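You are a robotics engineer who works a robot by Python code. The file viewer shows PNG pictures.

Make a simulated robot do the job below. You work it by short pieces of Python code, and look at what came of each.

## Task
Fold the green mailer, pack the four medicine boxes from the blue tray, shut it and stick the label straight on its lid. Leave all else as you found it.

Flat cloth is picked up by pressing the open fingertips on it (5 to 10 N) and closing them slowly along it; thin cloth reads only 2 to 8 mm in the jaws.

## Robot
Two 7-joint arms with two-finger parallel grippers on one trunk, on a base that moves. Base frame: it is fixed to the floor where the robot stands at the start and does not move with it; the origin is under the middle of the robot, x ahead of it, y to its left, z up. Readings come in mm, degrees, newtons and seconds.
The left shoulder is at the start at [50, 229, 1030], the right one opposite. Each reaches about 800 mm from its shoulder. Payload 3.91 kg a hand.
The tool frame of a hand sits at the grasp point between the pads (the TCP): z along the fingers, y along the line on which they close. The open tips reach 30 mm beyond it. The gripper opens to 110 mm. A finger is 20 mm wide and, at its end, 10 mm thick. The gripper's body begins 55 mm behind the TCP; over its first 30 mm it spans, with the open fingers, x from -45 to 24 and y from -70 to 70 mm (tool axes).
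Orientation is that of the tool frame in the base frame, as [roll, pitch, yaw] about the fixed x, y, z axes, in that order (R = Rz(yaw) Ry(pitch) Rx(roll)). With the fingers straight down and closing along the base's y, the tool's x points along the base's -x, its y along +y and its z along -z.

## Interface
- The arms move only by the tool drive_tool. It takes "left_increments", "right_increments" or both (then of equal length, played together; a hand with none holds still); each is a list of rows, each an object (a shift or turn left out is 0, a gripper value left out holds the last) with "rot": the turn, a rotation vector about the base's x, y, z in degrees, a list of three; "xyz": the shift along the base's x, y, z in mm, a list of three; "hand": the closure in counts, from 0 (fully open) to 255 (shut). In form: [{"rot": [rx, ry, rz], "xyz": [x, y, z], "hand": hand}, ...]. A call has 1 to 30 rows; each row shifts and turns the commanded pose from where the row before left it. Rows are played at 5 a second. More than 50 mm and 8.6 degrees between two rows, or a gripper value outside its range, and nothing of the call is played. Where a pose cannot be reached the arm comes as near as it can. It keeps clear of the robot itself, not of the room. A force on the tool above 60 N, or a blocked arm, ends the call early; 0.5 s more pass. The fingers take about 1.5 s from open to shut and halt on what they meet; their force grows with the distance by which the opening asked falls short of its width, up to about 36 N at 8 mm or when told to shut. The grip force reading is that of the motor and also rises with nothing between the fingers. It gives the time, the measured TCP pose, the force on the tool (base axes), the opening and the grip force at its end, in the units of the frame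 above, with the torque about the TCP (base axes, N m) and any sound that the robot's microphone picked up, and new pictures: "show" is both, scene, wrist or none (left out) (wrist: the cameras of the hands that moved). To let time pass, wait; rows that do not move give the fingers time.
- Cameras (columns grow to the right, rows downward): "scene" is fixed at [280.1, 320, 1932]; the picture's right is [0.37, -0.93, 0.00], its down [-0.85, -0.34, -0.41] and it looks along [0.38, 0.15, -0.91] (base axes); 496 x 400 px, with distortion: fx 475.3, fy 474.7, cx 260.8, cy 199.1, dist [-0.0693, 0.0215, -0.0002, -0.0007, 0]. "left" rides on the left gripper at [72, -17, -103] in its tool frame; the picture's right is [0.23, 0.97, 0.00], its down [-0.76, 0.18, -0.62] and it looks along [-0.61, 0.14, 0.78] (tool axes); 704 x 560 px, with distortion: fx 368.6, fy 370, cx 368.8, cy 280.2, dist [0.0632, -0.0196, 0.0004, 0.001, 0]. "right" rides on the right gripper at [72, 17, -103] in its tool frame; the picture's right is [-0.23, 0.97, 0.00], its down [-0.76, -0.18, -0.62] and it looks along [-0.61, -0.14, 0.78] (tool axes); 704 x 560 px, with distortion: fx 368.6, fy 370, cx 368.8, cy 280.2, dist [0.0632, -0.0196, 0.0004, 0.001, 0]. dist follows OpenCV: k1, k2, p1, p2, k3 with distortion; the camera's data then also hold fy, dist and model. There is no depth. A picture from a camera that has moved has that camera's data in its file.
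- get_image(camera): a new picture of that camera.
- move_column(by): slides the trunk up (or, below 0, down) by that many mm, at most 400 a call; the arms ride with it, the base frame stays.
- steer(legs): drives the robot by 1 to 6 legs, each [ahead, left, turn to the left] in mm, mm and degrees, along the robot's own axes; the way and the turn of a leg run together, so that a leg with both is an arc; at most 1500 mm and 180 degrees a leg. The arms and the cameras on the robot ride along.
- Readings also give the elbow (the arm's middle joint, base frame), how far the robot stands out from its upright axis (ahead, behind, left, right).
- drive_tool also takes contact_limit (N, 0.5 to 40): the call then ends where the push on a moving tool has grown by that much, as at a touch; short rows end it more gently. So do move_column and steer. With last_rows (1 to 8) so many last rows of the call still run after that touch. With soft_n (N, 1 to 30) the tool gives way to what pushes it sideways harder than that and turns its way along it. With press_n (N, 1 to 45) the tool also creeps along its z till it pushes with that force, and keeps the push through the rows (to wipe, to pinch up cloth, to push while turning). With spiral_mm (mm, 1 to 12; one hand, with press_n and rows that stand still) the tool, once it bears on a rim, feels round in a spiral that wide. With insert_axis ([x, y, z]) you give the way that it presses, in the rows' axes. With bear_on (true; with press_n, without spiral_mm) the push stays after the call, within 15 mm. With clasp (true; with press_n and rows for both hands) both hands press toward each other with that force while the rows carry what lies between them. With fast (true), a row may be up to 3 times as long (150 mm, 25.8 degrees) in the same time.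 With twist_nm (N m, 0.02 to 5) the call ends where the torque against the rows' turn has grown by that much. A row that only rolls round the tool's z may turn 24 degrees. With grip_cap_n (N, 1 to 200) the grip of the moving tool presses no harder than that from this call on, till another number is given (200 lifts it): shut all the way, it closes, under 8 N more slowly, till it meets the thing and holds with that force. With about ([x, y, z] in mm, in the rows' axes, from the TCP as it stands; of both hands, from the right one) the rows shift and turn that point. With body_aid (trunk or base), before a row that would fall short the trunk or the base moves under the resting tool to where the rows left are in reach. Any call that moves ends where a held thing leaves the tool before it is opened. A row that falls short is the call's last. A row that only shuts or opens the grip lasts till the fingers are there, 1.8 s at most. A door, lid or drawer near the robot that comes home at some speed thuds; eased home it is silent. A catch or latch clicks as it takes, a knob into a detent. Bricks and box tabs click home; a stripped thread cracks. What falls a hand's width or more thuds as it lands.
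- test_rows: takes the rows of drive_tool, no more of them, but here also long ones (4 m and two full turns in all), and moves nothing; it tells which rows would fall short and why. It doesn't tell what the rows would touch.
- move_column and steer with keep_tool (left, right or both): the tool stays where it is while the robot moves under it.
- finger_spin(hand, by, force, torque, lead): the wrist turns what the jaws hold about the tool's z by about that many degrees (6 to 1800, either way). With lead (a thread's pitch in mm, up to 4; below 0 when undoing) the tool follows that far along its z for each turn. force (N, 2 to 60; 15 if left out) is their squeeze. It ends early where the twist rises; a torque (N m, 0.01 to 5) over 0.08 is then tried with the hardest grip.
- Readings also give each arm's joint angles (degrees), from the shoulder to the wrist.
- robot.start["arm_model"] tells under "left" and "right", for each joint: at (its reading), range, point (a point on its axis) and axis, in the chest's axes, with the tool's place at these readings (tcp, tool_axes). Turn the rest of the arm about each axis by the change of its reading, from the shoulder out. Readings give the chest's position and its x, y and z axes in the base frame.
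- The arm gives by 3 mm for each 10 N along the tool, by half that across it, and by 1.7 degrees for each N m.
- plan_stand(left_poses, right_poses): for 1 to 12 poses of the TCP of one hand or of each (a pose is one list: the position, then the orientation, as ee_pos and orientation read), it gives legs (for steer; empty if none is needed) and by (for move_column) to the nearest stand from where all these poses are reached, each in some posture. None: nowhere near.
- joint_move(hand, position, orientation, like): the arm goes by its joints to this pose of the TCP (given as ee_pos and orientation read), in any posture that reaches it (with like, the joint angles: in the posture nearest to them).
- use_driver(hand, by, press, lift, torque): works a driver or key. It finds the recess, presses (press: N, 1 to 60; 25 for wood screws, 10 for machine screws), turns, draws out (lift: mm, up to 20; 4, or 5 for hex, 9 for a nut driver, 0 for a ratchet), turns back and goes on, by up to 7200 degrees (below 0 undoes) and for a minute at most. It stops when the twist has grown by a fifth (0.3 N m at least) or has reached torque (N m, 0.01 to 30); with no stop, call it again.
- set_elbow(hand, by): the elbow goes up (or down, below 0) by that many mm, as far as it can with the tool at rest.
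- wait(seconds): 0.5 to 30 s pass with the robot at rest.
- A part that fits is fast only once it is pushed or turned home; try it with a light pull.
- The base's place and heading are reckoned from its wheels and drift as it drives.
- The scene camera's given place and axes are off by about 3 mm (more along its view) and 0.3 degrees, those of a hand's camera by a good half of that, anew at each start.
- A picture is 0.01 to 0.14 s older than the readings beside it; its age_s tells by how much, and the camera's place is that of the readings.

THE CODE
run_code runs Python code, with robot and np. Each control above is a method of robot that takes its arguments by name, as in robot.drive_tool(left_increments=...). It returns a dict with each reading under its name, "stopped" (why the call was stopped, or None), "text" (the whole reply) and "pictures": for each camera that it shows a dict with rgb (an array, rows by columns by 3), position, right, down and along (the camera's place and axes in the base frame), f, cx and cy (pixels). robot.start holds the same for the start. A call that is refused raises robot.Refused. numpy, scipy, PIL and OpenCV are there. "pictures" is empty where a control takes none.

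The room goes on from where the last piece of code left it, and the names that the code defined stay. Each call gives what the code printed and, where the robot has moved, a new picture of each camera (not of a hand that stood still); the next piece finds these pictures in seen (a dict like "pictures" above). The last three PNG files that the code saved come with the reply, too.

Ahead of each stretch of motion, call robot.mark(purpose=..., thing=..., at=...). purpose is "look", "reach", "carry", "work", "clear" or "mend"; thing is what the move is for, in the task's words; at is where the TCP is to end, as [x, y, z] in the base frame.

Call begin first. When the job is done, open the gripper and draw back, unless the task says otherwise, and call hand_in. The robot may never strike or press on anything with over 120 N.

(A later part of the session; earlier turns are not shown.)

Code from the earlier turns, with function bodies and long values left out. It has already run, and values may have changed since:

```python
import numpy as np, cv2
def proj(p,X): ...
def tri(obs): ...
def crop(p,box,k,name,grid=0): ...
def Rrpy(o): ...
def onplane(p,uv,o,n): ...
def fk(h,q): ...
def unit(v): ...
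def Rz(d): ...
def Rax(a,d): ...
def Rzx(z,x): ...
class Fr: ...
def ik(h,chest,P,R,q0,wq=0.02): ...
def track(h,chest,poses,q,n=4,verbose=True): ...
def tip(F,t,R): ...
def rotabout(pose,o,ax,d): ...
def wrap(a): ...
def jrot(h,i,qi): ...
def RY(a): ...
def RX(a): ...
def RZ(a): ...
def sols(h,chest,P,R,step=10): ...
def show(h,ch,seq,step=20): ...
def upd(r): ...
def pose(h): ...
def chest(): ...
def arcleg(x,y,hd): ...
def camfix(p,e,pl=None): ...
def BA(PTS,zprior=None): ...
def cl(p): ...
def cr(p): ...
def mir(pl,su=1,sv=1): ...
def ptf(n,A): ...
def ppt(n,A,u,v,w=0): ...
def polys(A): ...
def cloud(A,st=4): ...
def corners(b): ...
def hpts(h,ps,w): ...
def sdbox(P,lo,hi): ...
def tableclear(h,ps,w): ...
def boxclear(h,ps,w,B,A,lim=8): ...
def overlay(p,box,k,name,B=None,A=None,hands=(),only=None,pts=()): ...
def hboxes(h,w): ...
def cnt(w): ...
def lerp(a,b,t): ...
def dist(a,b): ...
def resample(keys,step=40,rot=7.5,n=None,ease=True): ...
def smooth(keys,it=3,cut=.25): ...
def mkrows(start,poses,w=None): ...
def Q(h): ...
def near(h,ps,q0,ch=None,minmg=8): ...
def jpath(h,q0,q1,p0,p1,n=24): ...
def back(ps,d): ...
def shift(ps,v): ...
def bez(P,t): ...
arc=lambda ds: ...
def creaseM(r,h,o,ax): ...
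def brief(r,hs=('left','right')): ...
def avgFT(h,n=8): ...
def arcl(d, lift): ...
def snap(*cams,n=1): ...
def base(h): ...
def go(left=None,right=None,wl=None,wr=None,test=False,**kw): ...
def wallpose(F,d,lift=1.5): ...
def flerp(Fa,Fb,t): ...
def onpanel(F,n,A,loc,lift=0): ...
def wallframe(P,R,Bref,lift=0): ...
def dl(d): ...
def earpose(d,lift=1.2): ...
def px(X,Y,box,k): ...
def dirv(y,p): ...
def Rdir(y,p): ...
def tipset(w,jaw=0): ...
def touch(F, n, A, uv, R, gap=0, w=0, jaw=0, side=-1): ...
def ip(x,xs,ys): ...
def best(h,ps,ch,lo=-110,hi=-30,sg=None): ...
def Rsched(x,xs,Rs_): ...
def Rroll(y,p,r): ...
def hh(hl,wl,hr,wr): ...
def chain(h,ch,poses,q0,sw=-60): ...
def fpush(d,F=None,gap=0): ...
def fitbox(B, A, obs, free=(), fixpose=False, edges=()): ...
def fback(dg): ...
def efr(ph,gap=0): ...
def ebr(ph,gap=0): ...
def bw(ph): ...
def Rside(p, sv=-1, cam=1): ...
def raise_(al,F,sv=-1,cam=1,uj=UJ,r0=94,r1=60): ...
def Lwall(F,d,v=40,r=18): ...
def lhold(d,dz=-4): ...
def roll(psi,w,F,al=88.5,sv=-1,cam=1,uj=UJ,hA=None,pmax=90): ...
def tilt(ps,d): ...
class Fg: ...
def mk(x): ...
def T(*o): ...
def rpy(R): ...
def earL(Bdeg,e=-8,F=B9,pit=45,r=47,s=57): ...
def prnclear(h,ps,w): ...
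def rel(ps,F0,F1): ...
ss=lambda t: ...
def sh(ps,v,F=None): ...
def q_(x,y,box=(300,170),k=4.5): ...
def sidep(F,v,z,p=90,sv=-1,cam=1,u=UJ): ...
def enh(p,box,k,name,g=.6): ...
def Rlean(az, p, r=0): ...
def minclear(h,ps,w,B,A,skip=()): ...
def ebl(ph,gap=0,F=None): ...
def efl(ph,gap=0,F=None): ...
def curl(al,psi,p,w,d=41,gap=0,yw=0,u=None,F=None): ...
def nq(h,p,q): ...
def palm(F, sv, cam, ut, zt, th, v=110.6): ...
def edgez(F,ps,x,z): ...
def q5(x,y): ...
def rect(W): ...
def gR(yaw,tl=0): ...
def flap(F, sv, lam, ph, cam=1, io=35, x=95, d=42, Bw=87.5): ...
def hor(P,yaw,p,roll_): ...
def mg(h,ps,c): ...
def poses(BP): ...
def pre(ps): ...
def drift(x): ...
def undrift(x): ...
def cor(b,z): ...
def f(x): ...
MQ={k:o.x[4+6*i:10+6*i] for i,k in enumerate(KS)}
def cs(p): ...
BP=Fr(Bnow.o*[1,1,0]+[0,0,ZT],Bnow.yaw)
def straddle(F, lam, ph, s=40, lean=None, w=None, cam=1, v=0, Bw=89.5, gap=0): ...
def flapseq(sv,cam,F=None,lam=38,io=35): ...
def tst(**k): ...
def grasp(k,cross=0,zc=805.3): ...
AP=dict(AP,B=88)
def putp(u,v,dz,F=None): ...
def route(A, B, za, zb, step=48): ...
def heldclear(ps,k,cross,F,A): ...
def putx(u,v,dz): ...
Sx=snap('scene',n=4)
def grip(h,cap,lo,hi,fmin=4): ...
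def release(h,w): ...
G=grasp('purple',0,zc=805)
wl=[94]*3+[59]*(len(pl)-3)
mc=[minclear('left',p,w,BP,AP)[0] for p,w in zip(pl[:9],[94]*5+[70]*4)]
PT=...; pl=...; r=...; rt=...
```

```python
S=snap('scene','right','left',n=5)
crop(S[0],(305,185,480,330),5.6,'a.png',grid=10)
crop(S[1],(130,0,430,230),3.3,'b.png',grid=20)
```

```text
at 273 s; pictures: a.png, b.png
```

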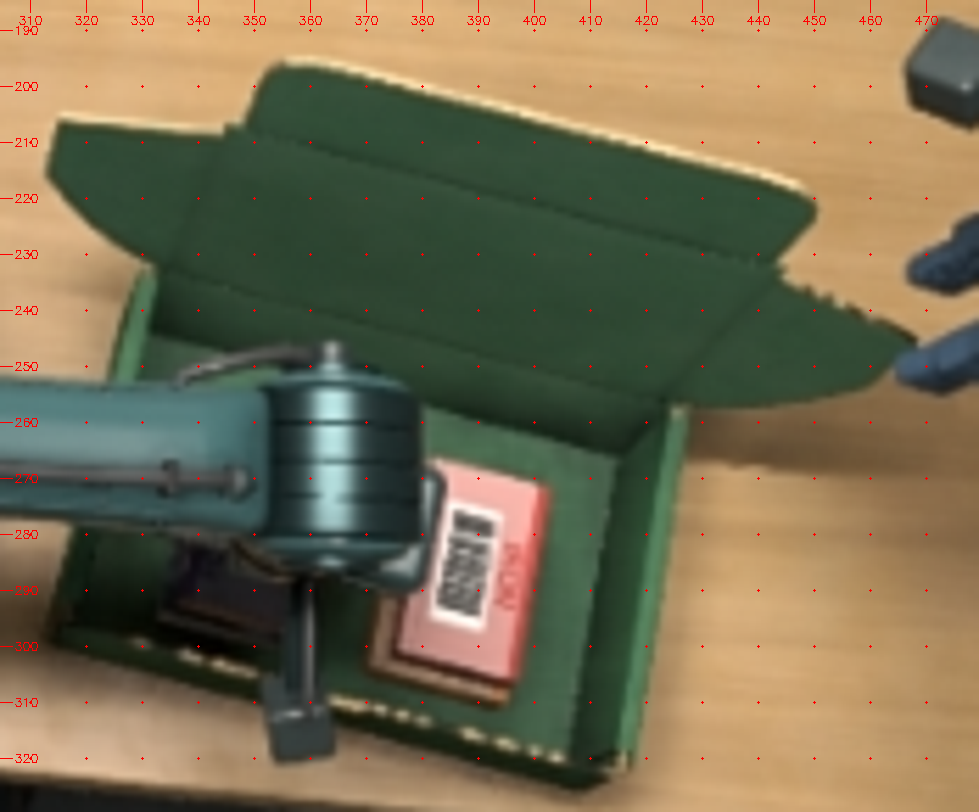

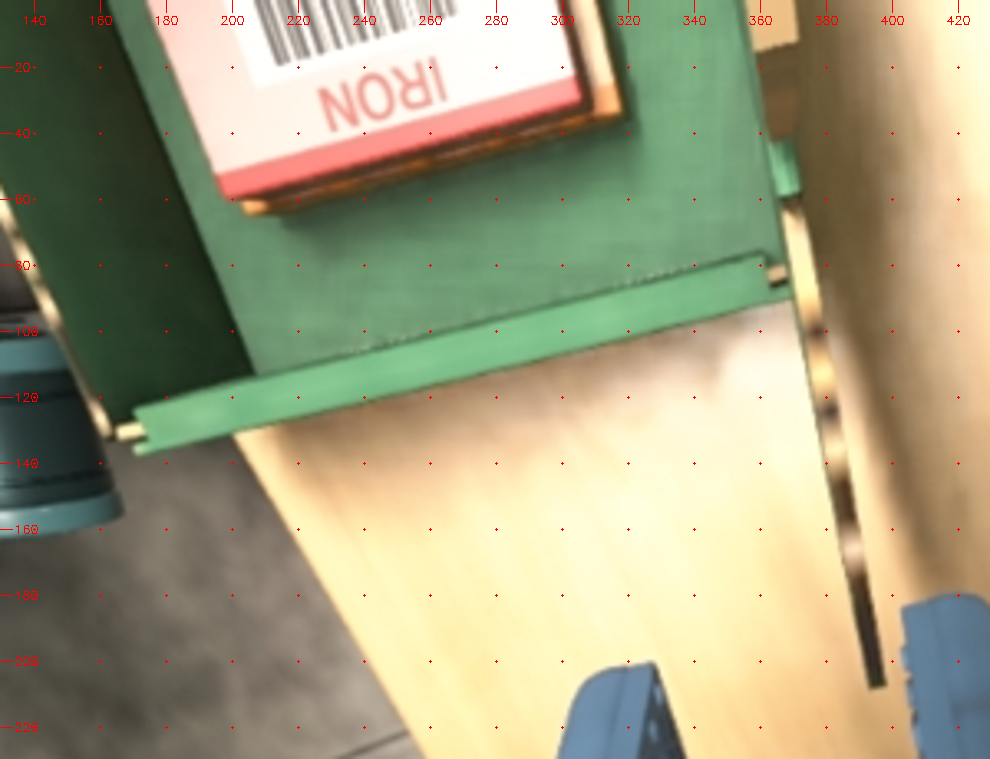

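```python
ps_,pr_,pl_=S
obs=[(ps_,'dL',261,166.5,(315.3,206.3)),(ps_,'dL',209,166.5,(312.8,215.7)),(ps_,'lid',290.5,105,(345,207)),(ps_,'lid',290.5,-105,(444.5,232.3)),(ps_,'dR',261,-166.5,(468.5,245.7)),(ps_,'base',-74,-114,(409.5,325.7),-1.3),(ps_,'base',72.7,-105.6,(414.7,265.8),1.3),
(pr_,'dR',261,-166.5,(395.5,208)),(pr_,'F',-145.5,-112.5,(163,132))]
eds=[(ps_,'tuck',(356,80),(356,-80),(370,198.5)),(ps_,'tuck',(356,80),(356,-80),(440,216)),(ps_,'F',(-145.5,100),(-145.5,-100),(368,311)),(ps_,'F',(-145.5,100),(-145.5,-100),(402,319)),(pr_,'F',(-145.5,100),(-145.5,-100),(135,70)),(pr_,'base',(-72.7,100),(-72.7,-100),(165,0),1.3),(pr_,'base',(-72.7,100),(-72.7,-100),(206,112),1.3),(pr_,'dR',(283,-105),(261,-166.5),(371,65)),(pr_,'oR',(-76,-187),(76,-187),(270,114),-1.3)]
BQ,AQ=fitbox(BP,dict(AP,lid=0,dL=0,dR=0),obs,free=('B','F','lid','dL','dR'),edges=eds)
overlay(ps_,(305,185,480,330),5.6,'a.png',BQ,AQ);overlay(pl_,(0,0,704,400),1.4,'b.png',BQ,AQ)
```

```text
shift [2.74 1.87] yaw -0.43 {'B': 80.0, 'F': 84.9, 'lid': 11.8, 'dL': 7.3, 'dR': 1.9} res [-1.1  0.4 -0.7 -0.6 -0.3 -1.4 -0.3 -0.6 -0.5 -1.1 -2.7 -1.1 -1.1 -0.5 -0.   1.3  0.   1.3 -0.1 -0.8  2.1  0.7 -0.9 -1.5  0.9 -0.   0.7]
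at 273 s; pictures: a.png, b.png
```

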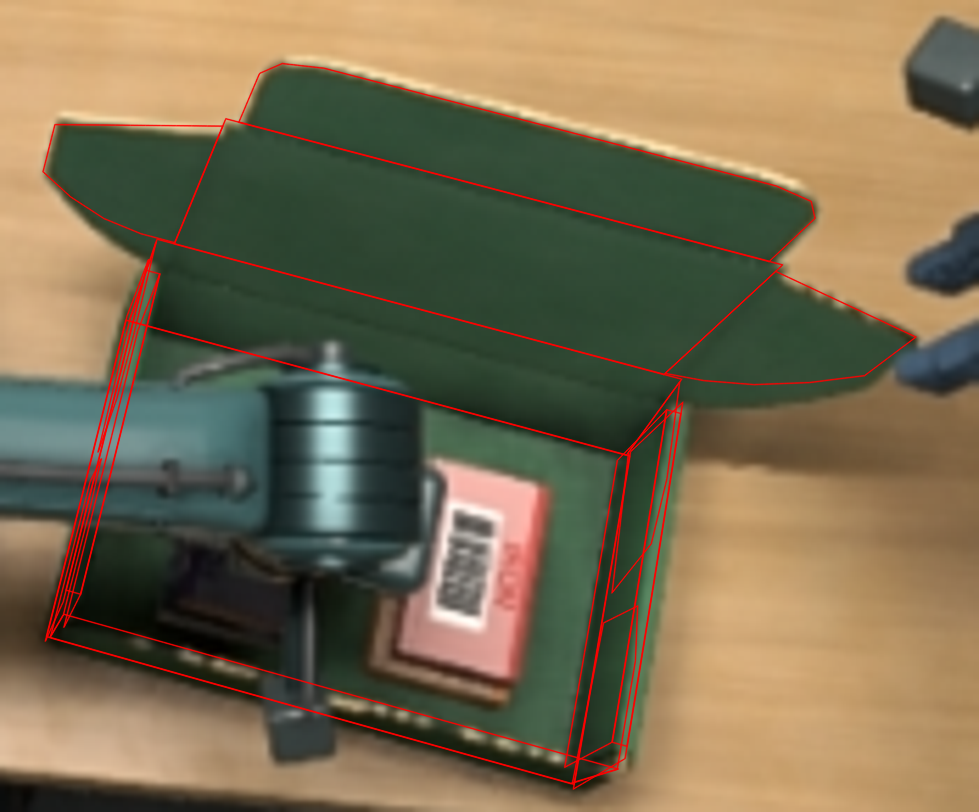

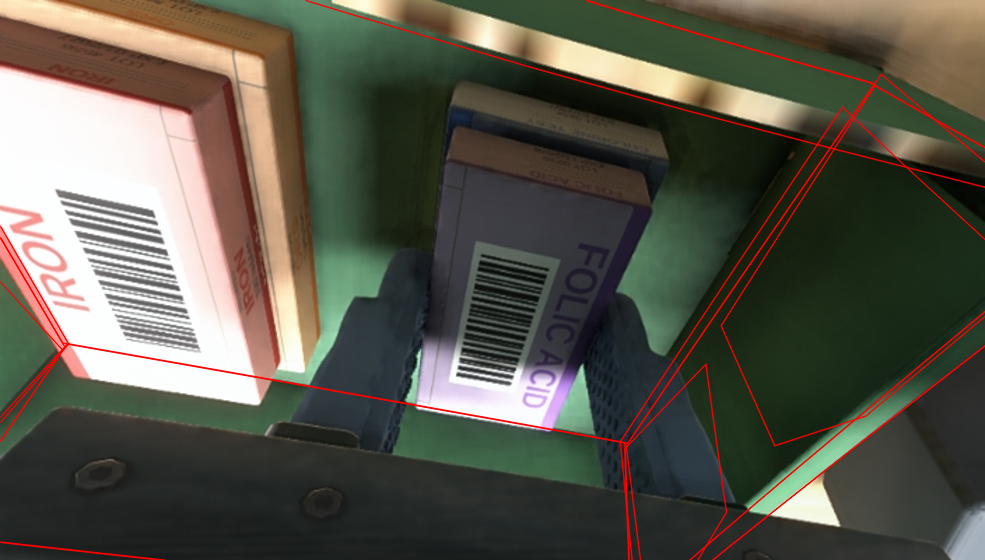

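```python
eds2=eds+[(pl_,'base',(72.7,100),(72.7,-100),(240,270.5),1.3),(pl_,'base',(-72,105.6),(72,105.6),(490,240),1.3),(pl_,'base',(-72,105.6),(72,105.6),(565,110),1.3),(pl_,'F',(-145.5,100),(-145.5,-100),(300,14)),(pl_,'F',(-145.5,100),(-145.5,-100),(600,93))]
BQ,AQ=fitbox(BP,dict(AP,lid=0,dL=0,dR=0),obs,free=('B','F'),edges=eds2)
overlay(ps_,(305,185,480,330),5.6,'a.png',BQ,AQ);overlay(pl_,(0,0,704,400),1.4,'b.png',BQ,AQ);overlay(pr_,(130,0,430,230),3.3,'c.png',BQ,AQ)
```

```text
shift [-0.6   2.43] yaw 0.22 {'B': 87.3, 'F': 86.7} res [-1.6 -1.1 -1.6 -0.4 -1.1 -0.7 -0.9 -0.9 -1.  -1.6 -2.7 -0.2 -1.8  0.2  0.2 -1.   0.2  1.8  1.5  1.5  1.6  0.6 -1.4 -4.1 -0.9 -1.6  1.5  4.6 -4.5  0.6 -0.1
  0.3]
at 273 s; pictures: a.png, b.png, c.png
```

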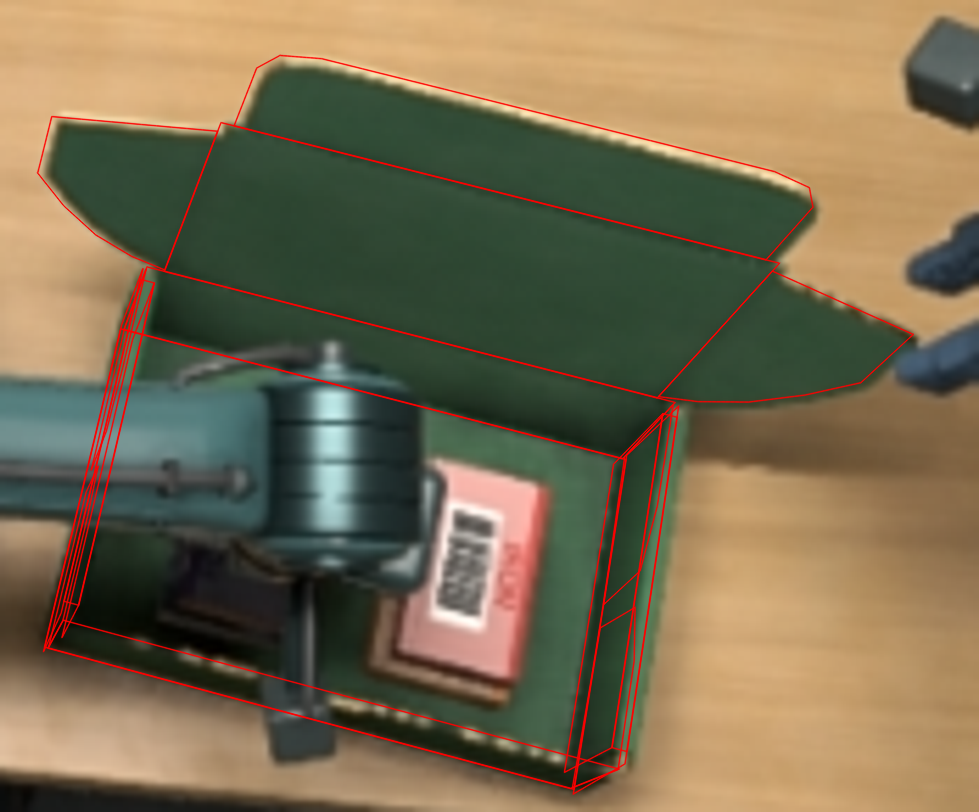

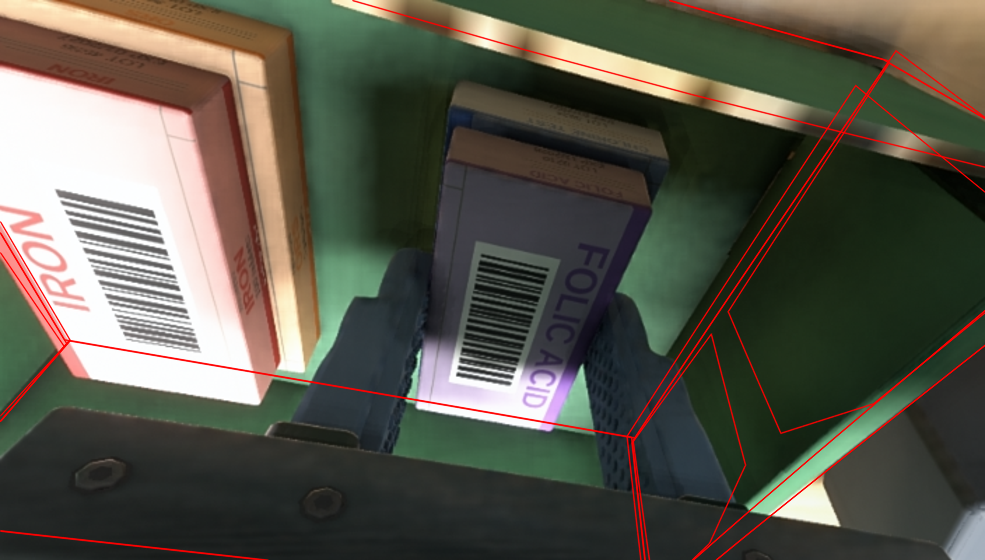

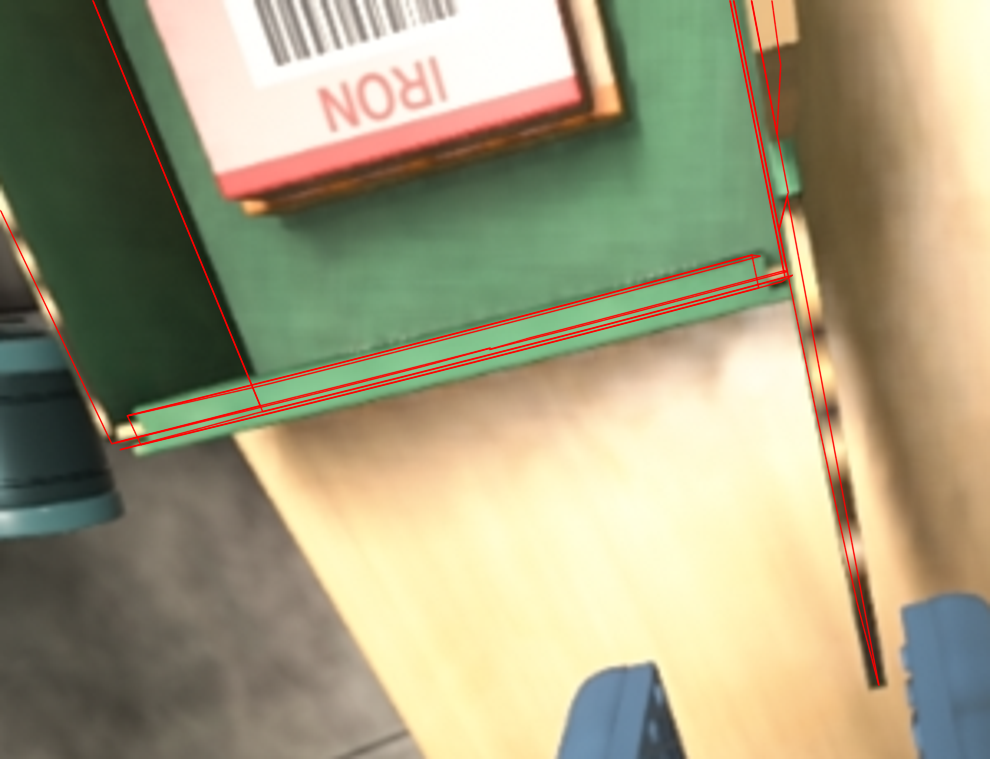

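```python
BQ=Fr(BQ.p((0,-1,0)),BQ.yaw);AQ=dict(AQ,B=87.5,lid=0)
def fL(l,ph,F=None): return flap(F or BQ,1,l,ph,-1,io=35,Bw=87.5)
def fR(l,ph,F=None): return flap(F or BQ,-1,l,ph,1,io=10,Bw=87.5)
L0=shift(PT,(0,0,1));E=fL(92.5,0)
keys=[L0,shift(L0,(0,0,100)),(BQ.p((5,170,235)),lerp(L0,E,.6)[1]),sh(back(E,66),(-6,0,0),BQ),back(E,40),E]
pl=resample(smooth(keys,2),step=40,rot=8);wl=[56]*3+[28]*(len(pl)-3)
ER=fR(92.5,0);R0=base('right');n=len(pl)
pr=[R0]*(n-7)+resample([R0,back(ER,42),ER],n=7)
print(n,[minclear('left',p,w,BQ,AQ)[0] for p,w in zip(pl,wl)],[minclear('right',p,28,BQ,AQ)[0] for p in pr[-7:]])
go(left=pl,wl=wl,right=pr,wr=28,test=True)
```

```text
16 [19, 25, 43, 52, 52, 56, 53, 47, 41, 37, 34, 31, 32, 31, 14, 14] [23, 20, 16, 14, 14, 14, 14]
16 rows; every row is in reach
at 273 s; pictures: scene
```

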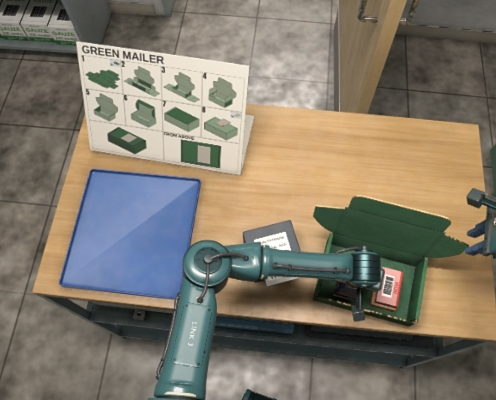

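```python
robot.mark(purpose='reach',thing='green mailer: the two dust flaps of the lid',at=[float(x) for x in E[0]])
release('left',56)
r=go(left=pl,wl=wl,right=pr,wr=28,grip_cap_n=200)
S=snap('scene','right','left',n=3)
overlay(S[0],(280,160,496,345),4.5,'a.png',BQ,AQ)
overlay(S[1],(130,0,600,350),2,'b.png',BQ,AQ);overlay(S[2],(130,0,600,350),2,'c.png',BQ,AQ)
```

```text
open 273.5 56.6
t 277.7 stopped: None
  left [700.2, 368.0, 993.2] [-176.9, 35.3, 98.1] F [-0.1, -1.0, 0.7] meanF None T [0.04, -0.01, -0.02] w 28.5 g 0.2 q [84.5, 38.5, -72.7, 66.8, 110.6, -82.3, -54.2]
  right [737.3, 52.8, 1000.1] [-177.3, -9.9, 95.7] F [0.6, 0.3, 1.0] meanF None T [0.01, -0.01, 0.02] w 27.9 g 0.1 q [95.8, 8.9, -85.3, 31.1, -81.5, 97.5, -73.6]
   left off target [-1.2  0.5 -0.4] 0.4 deg
   right off target [ 1.4 -0.2  1.5] 0.2 deg
at 278 s; pictures: scene, right, left, a.png, b.png, c.png
```

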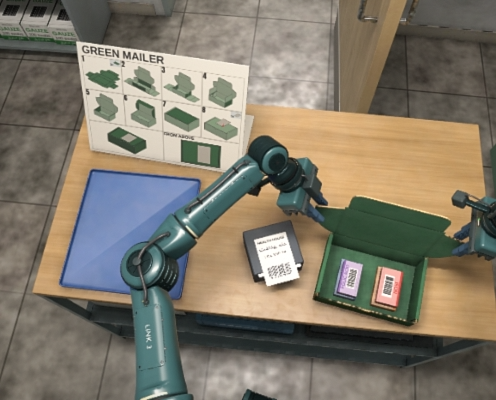

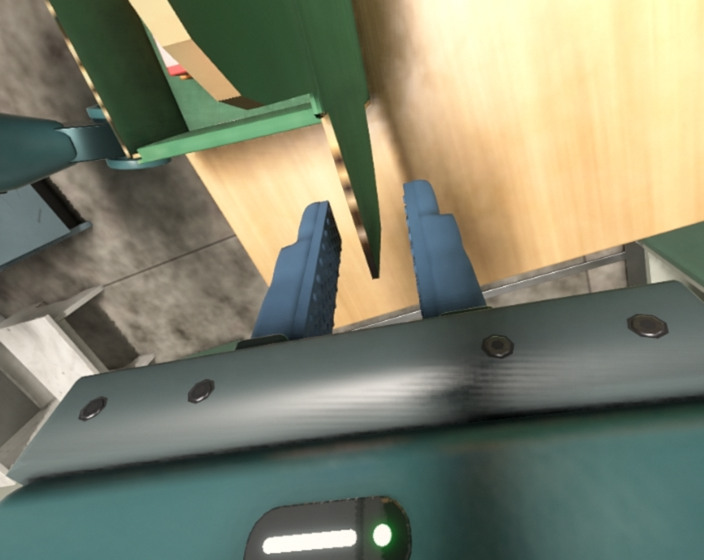

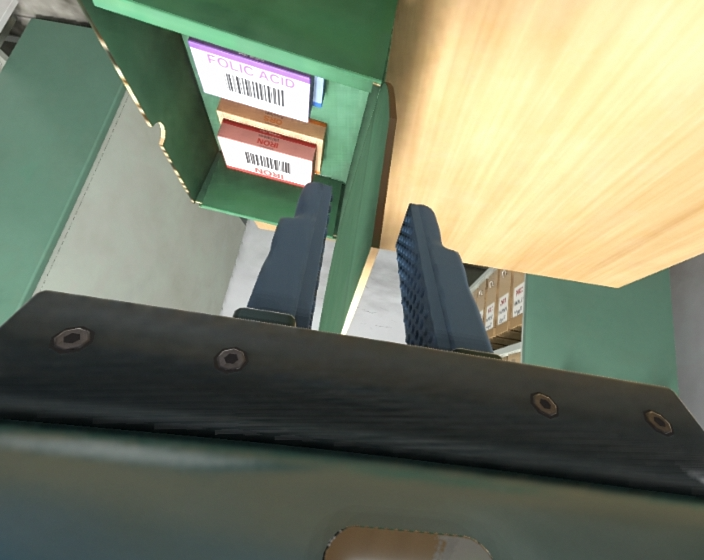

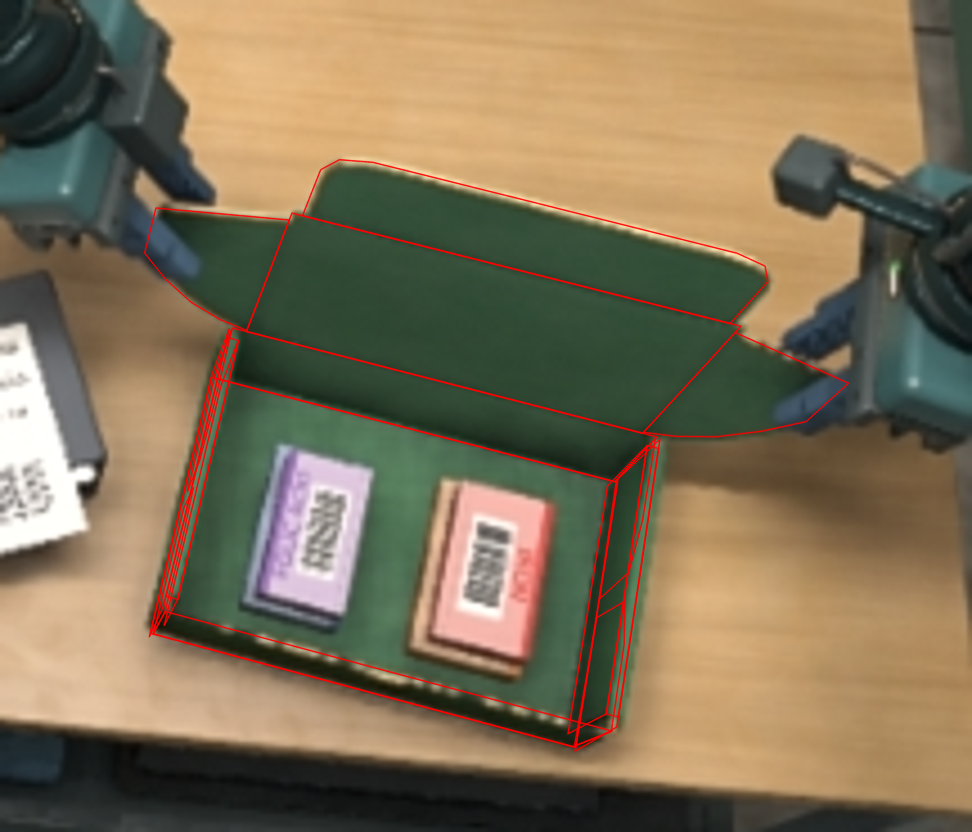

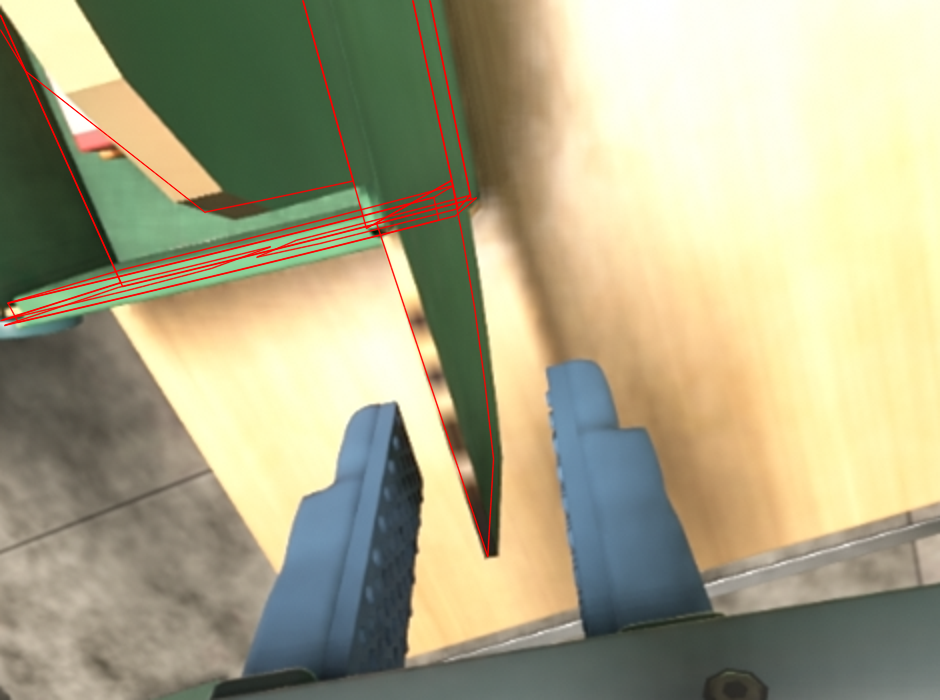

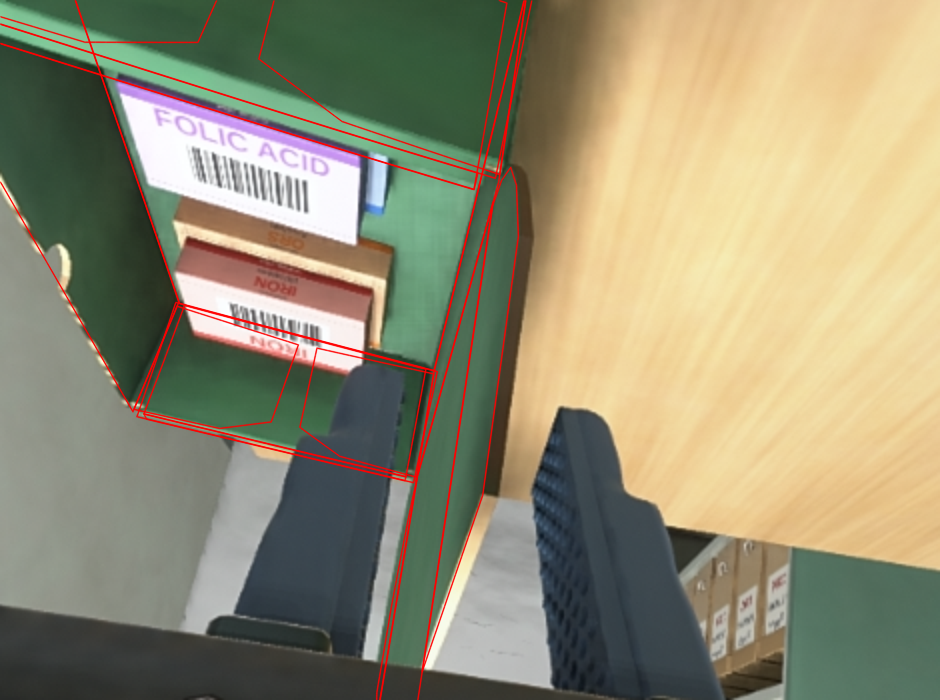

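```python
sch=[(92.5-5*(p/97)**1,p) for p in (3,9,16.5,24,31.5,39,46.5,54,61.5,69,76.5,84,91,96)]+[(84,97)]
pl=[fL(*x) for x in sch];pr=[fR(*x) for x in sch]
print(max(dist(a,b)[1] for a,b in zip(pl,pl[1:])),min(hh(a,3,b,3) for a,b in zip(pl,pr)))
if go(left=pl,right=pr,test=True):
    robot.mark(purpose='work',thing='green mailer: fold both dust flaps in',at=[float(x) for x in pl[-1][0]])
    r=upd(robot.drive_tool(left_increments=[{'hand':255}],right_increments=[{'hand':255}]));brief(r)
    if max(r['left_opening'],r['right_opening'])<5:
        r=go(left=pl,right=pr,wl=0,wr=0)
S=snap('scene','right','left',n=3);A_=dict(AQ,lid=8.5,dL=97,dR=97)
overlay(S[0],(280,160,496,345),4.5,'a.png',BQ,A_)
overlay(S[1],(0,0,704,400),1.4,'b.png',BQ,A_);overlay(S[2],(0,0,704,400),1.4,'c.png',BQ,A_)
```

```text
7.509943042027003 77
15 rows; every row is in reach
t 278.5 stopped: None
  left [700.3, 368.2, 993.3] [-176.9, 35.1, 98.1] F [1.4, -0.1, 1.2] meanF [0.11, -0.28, 0.24] T [0.03, -0.08, 0.05] w 2.2 g 35.5 q [84.5, 38.6, -72.7, 66.8, 110.5, -82.2, -54.2]
  right [735.8, 53.4, 999.6] [-177.3, -9.9, 95.7] F [0.0, 0.3, 0.7] meanF [-0.25, 0.55, -0.23] T [-0.01, 0.02, 0.02] w 2.3 g 36.4 q [95.8, 8.9, -85.3, 31.3, -81.5, 97.6, -73.4]
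t 282.6 stopped: None
  left [632.2, 292.6, 986.9] [-179.3, 41.5, -166.5] F [-0.2, 2.7, 2.1] meanF None T [0.03, -0.24, 0.07] w 1.9 g 36.2 q [92.8, 30.4, -89.7, 111.1, 51.4, -93.5, 93.7]
  right [665.9, 99.2, 994.9] [-179.2, -16.1, -1.0] F [1.6, -1.6, 3.3] meanF None T [0.05, -0.02, 0.08] w 2.1 g 35.4 q [98.6, 24.7, -90.4, 84.7, -95.9, 85.1, 59.9]
   left off target [-0.7 -0.6 -0. ] 0.6 deg
   right off target [0.4 0.6 1.8] 0.2 deg
at 283 s; pictures: scene, right, left, a.png, b.png, c.png
```

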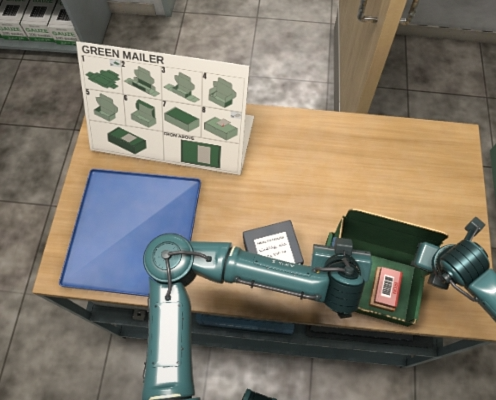

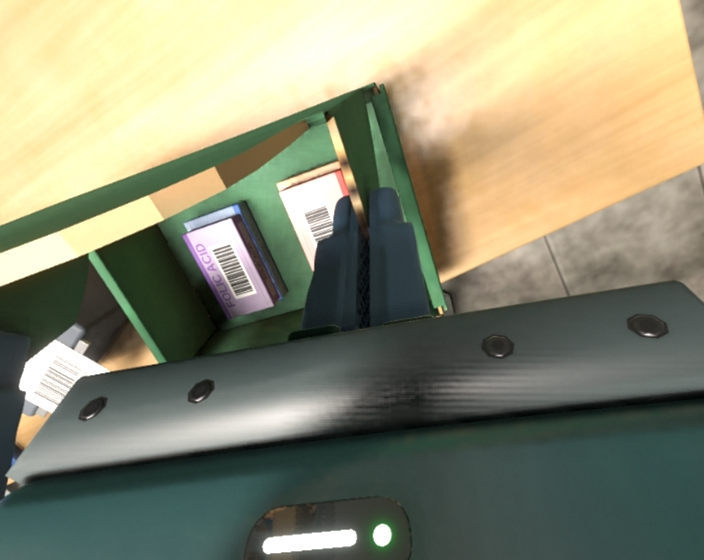

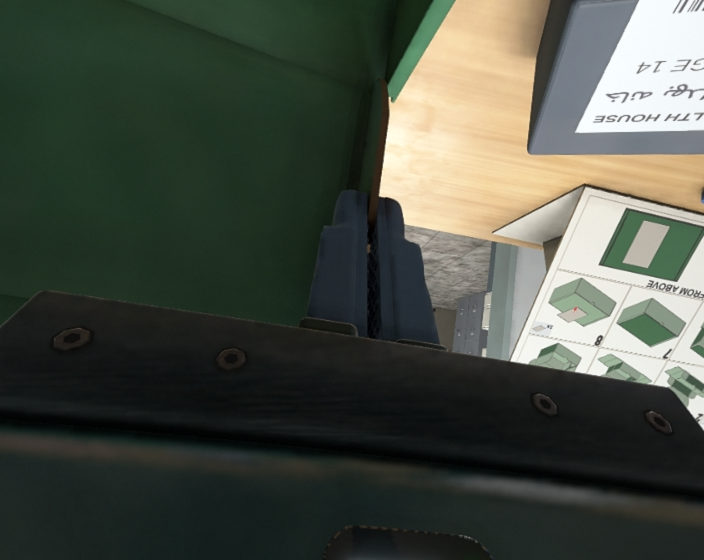

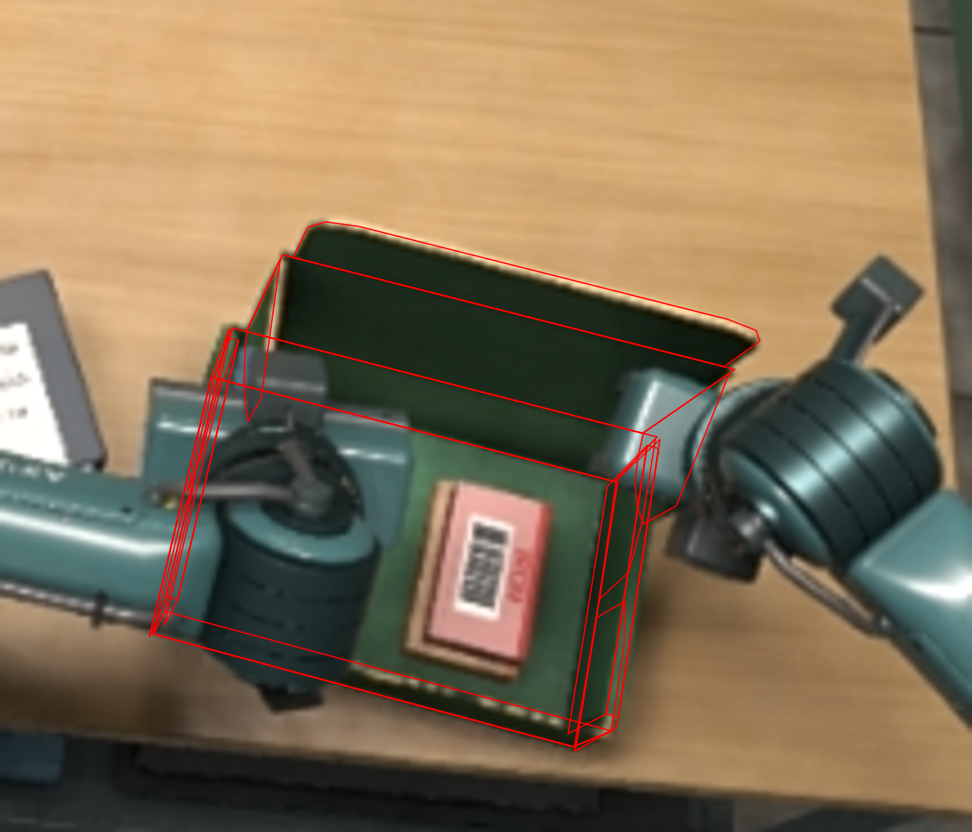

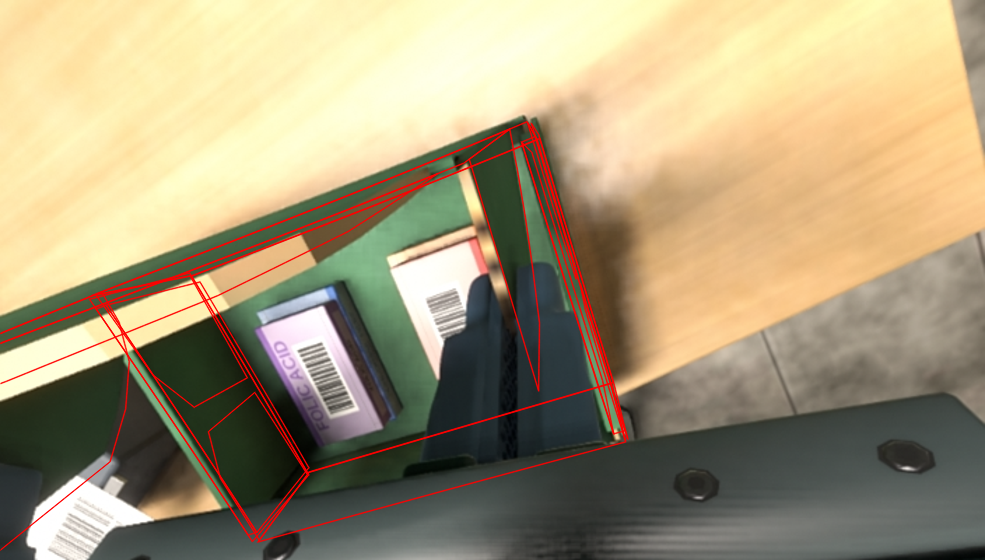

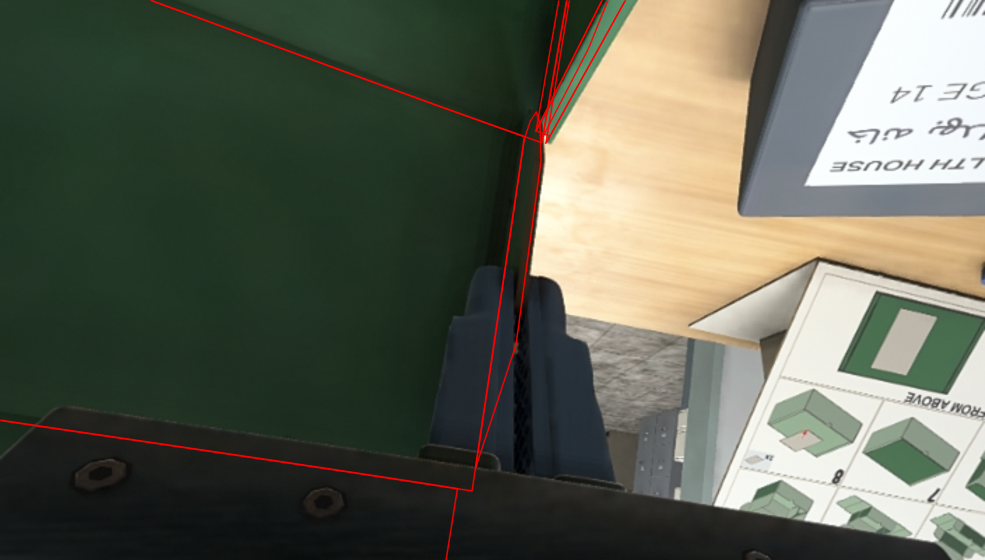

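```python
SCARD=snap('left',n=8)
a=SCARD['rgb'];src=np.float32([[627,209],[704,227],[676,281],[599,264]])
crop(np.ascontiguousarray(a[::-1,::-1]),(0,170,210,390),4.5,'b.png')
sch=[(l,97) for l in (80,73,66,59,52,45,40,37)]
pl=[fL(*x) for x in sch];pr=[fR(*x) for x in sch]
if go(left=pl,right=pr,test=True):
    robot.mark(purpose='work',thing='green mailer: lower the lid till the dust flaps are inside',at=[float(x) for x in pl[-1][0]])
    r=go(left=pl,right=pr,wl=0,wr=0)
S=snap('scene','right','left',n=3);A_=dict(AQ,lid=55.5,dL=97,dR=97)
overlay(S[0],(280,180,496,365),4.5,'a.png',BQ,A_)
overlay(S[2],(0,0,704,400),1.4,'c.png',BQ,A_)
```

```text
8 rows; every row is in reach
t 284.8 stopped: None
  left [574.3, 285.3, 898.5] [-106.6, 84.1, -96.1] F [-1.0, 0.8, 0.1] meanF None T [-0.03, -0.13, 0.07] w 1.9 g 35.9 q [77.1, 20.6, -121.2, 117.9, -15.3, -115.4, 123.5]
  right [597.6, 90.1, 912.8] [-167.0, -62.8, -8.8] F [-1.1, 1.6, 5.5] meanF None T [-0.05, -0.41, 0.2] w 1.9 g 36.2 q [116.4, 16.5, -144.1, 126.1, -165.0, 70.7, 144.8]
   left off target [ 0.9 -1.4 -0.7] 0.6 deg
   right off target [-0.3 -1.1  1.1] 1.0 deg
at 285 s; pictures: scene, right, left, b.png, a.png, c.png
```

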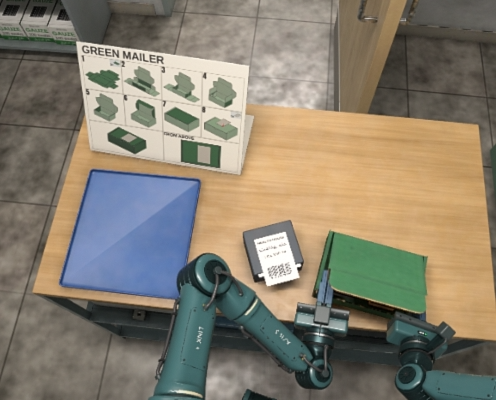

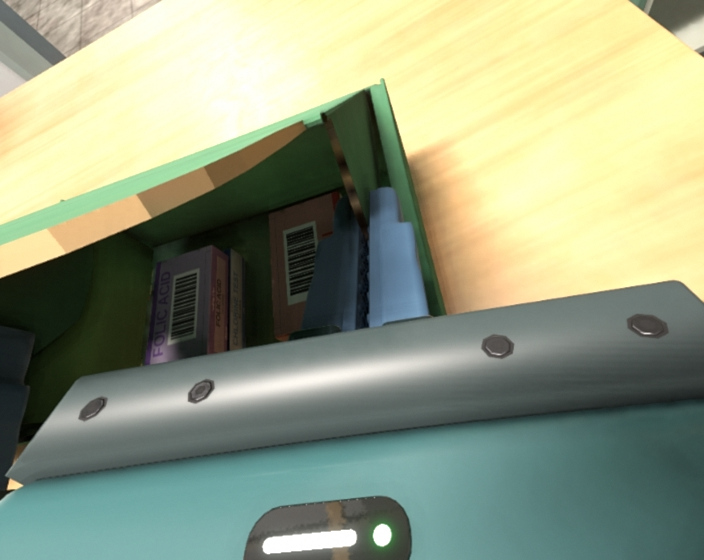

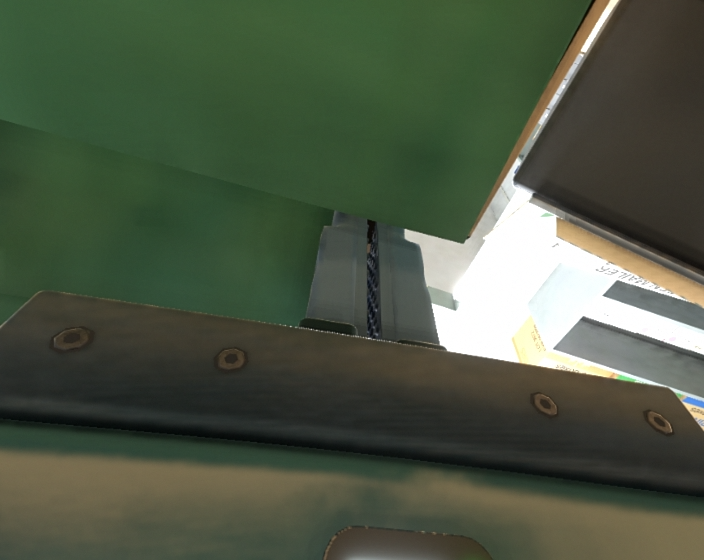

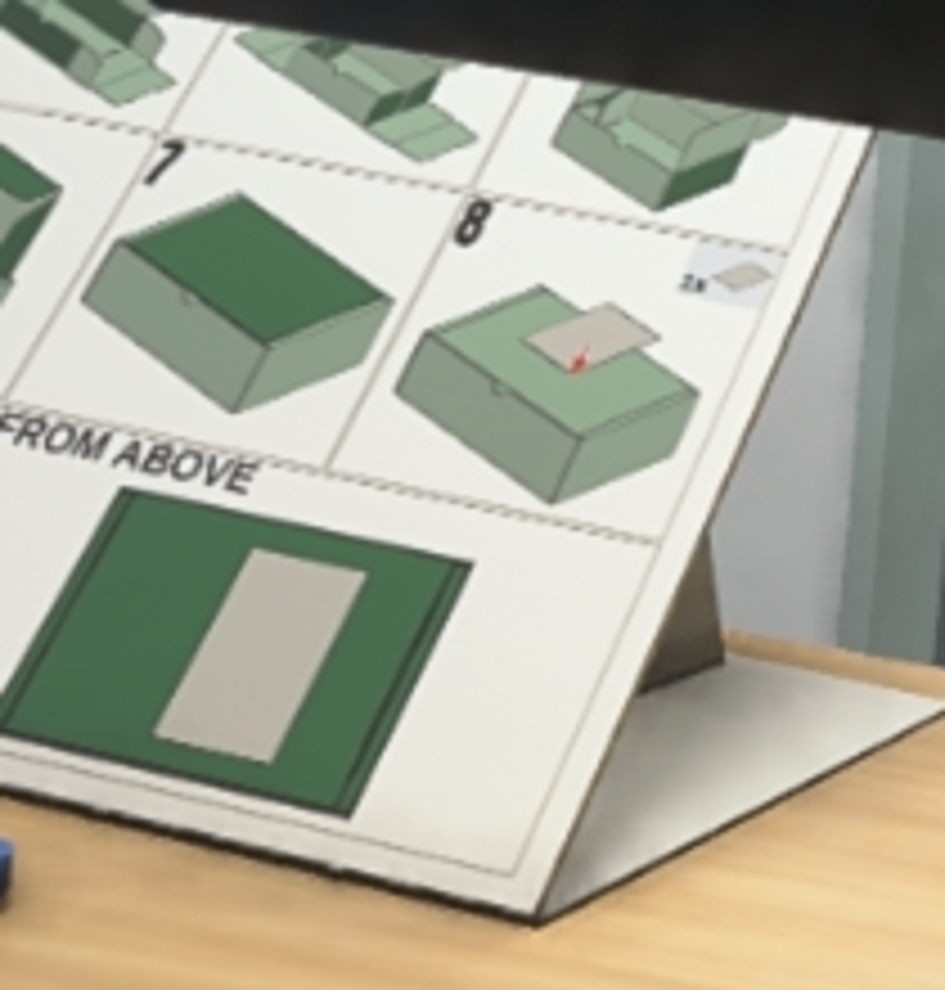

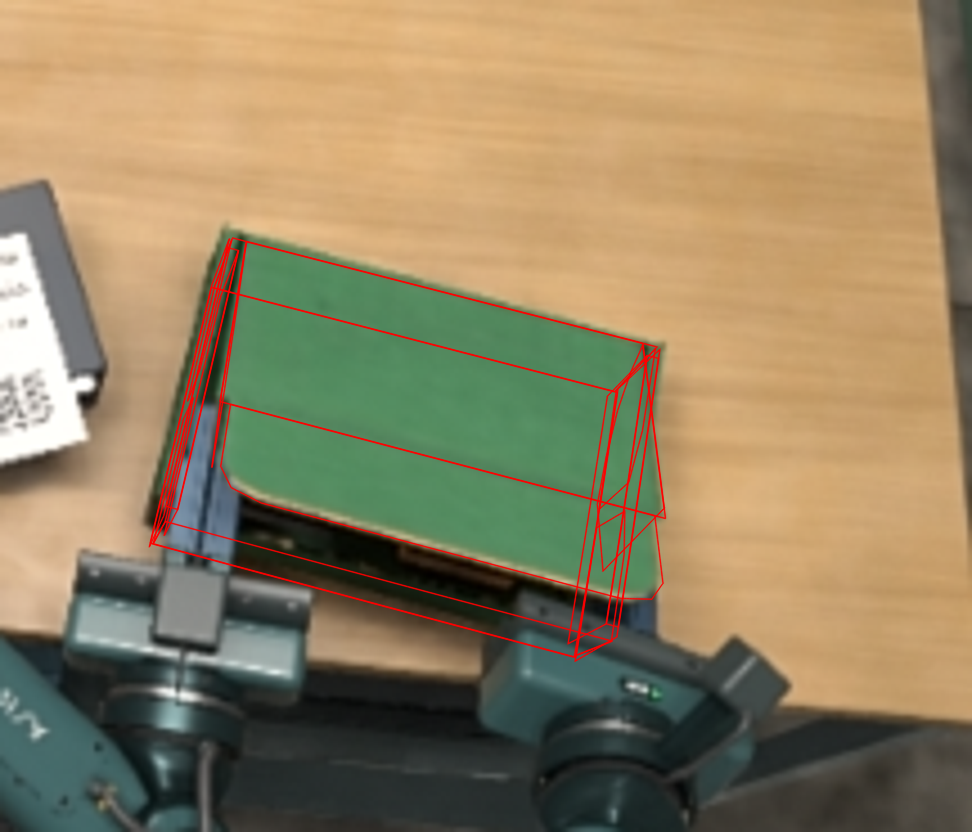

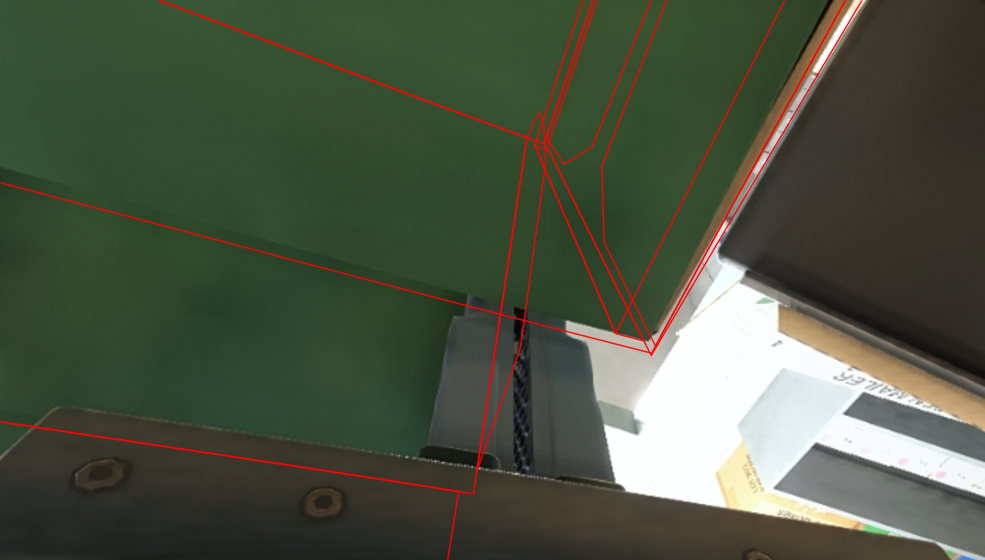

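```python
S=snap('scene','right','left',n=6)
enh(S[0],(305,220,440,335),7,'a.png',.65)
enh(S[1],(280,60,470,330),3.6,'b.png',.65)
```

```text
at 285 s; pictures: a.png, b.png
```

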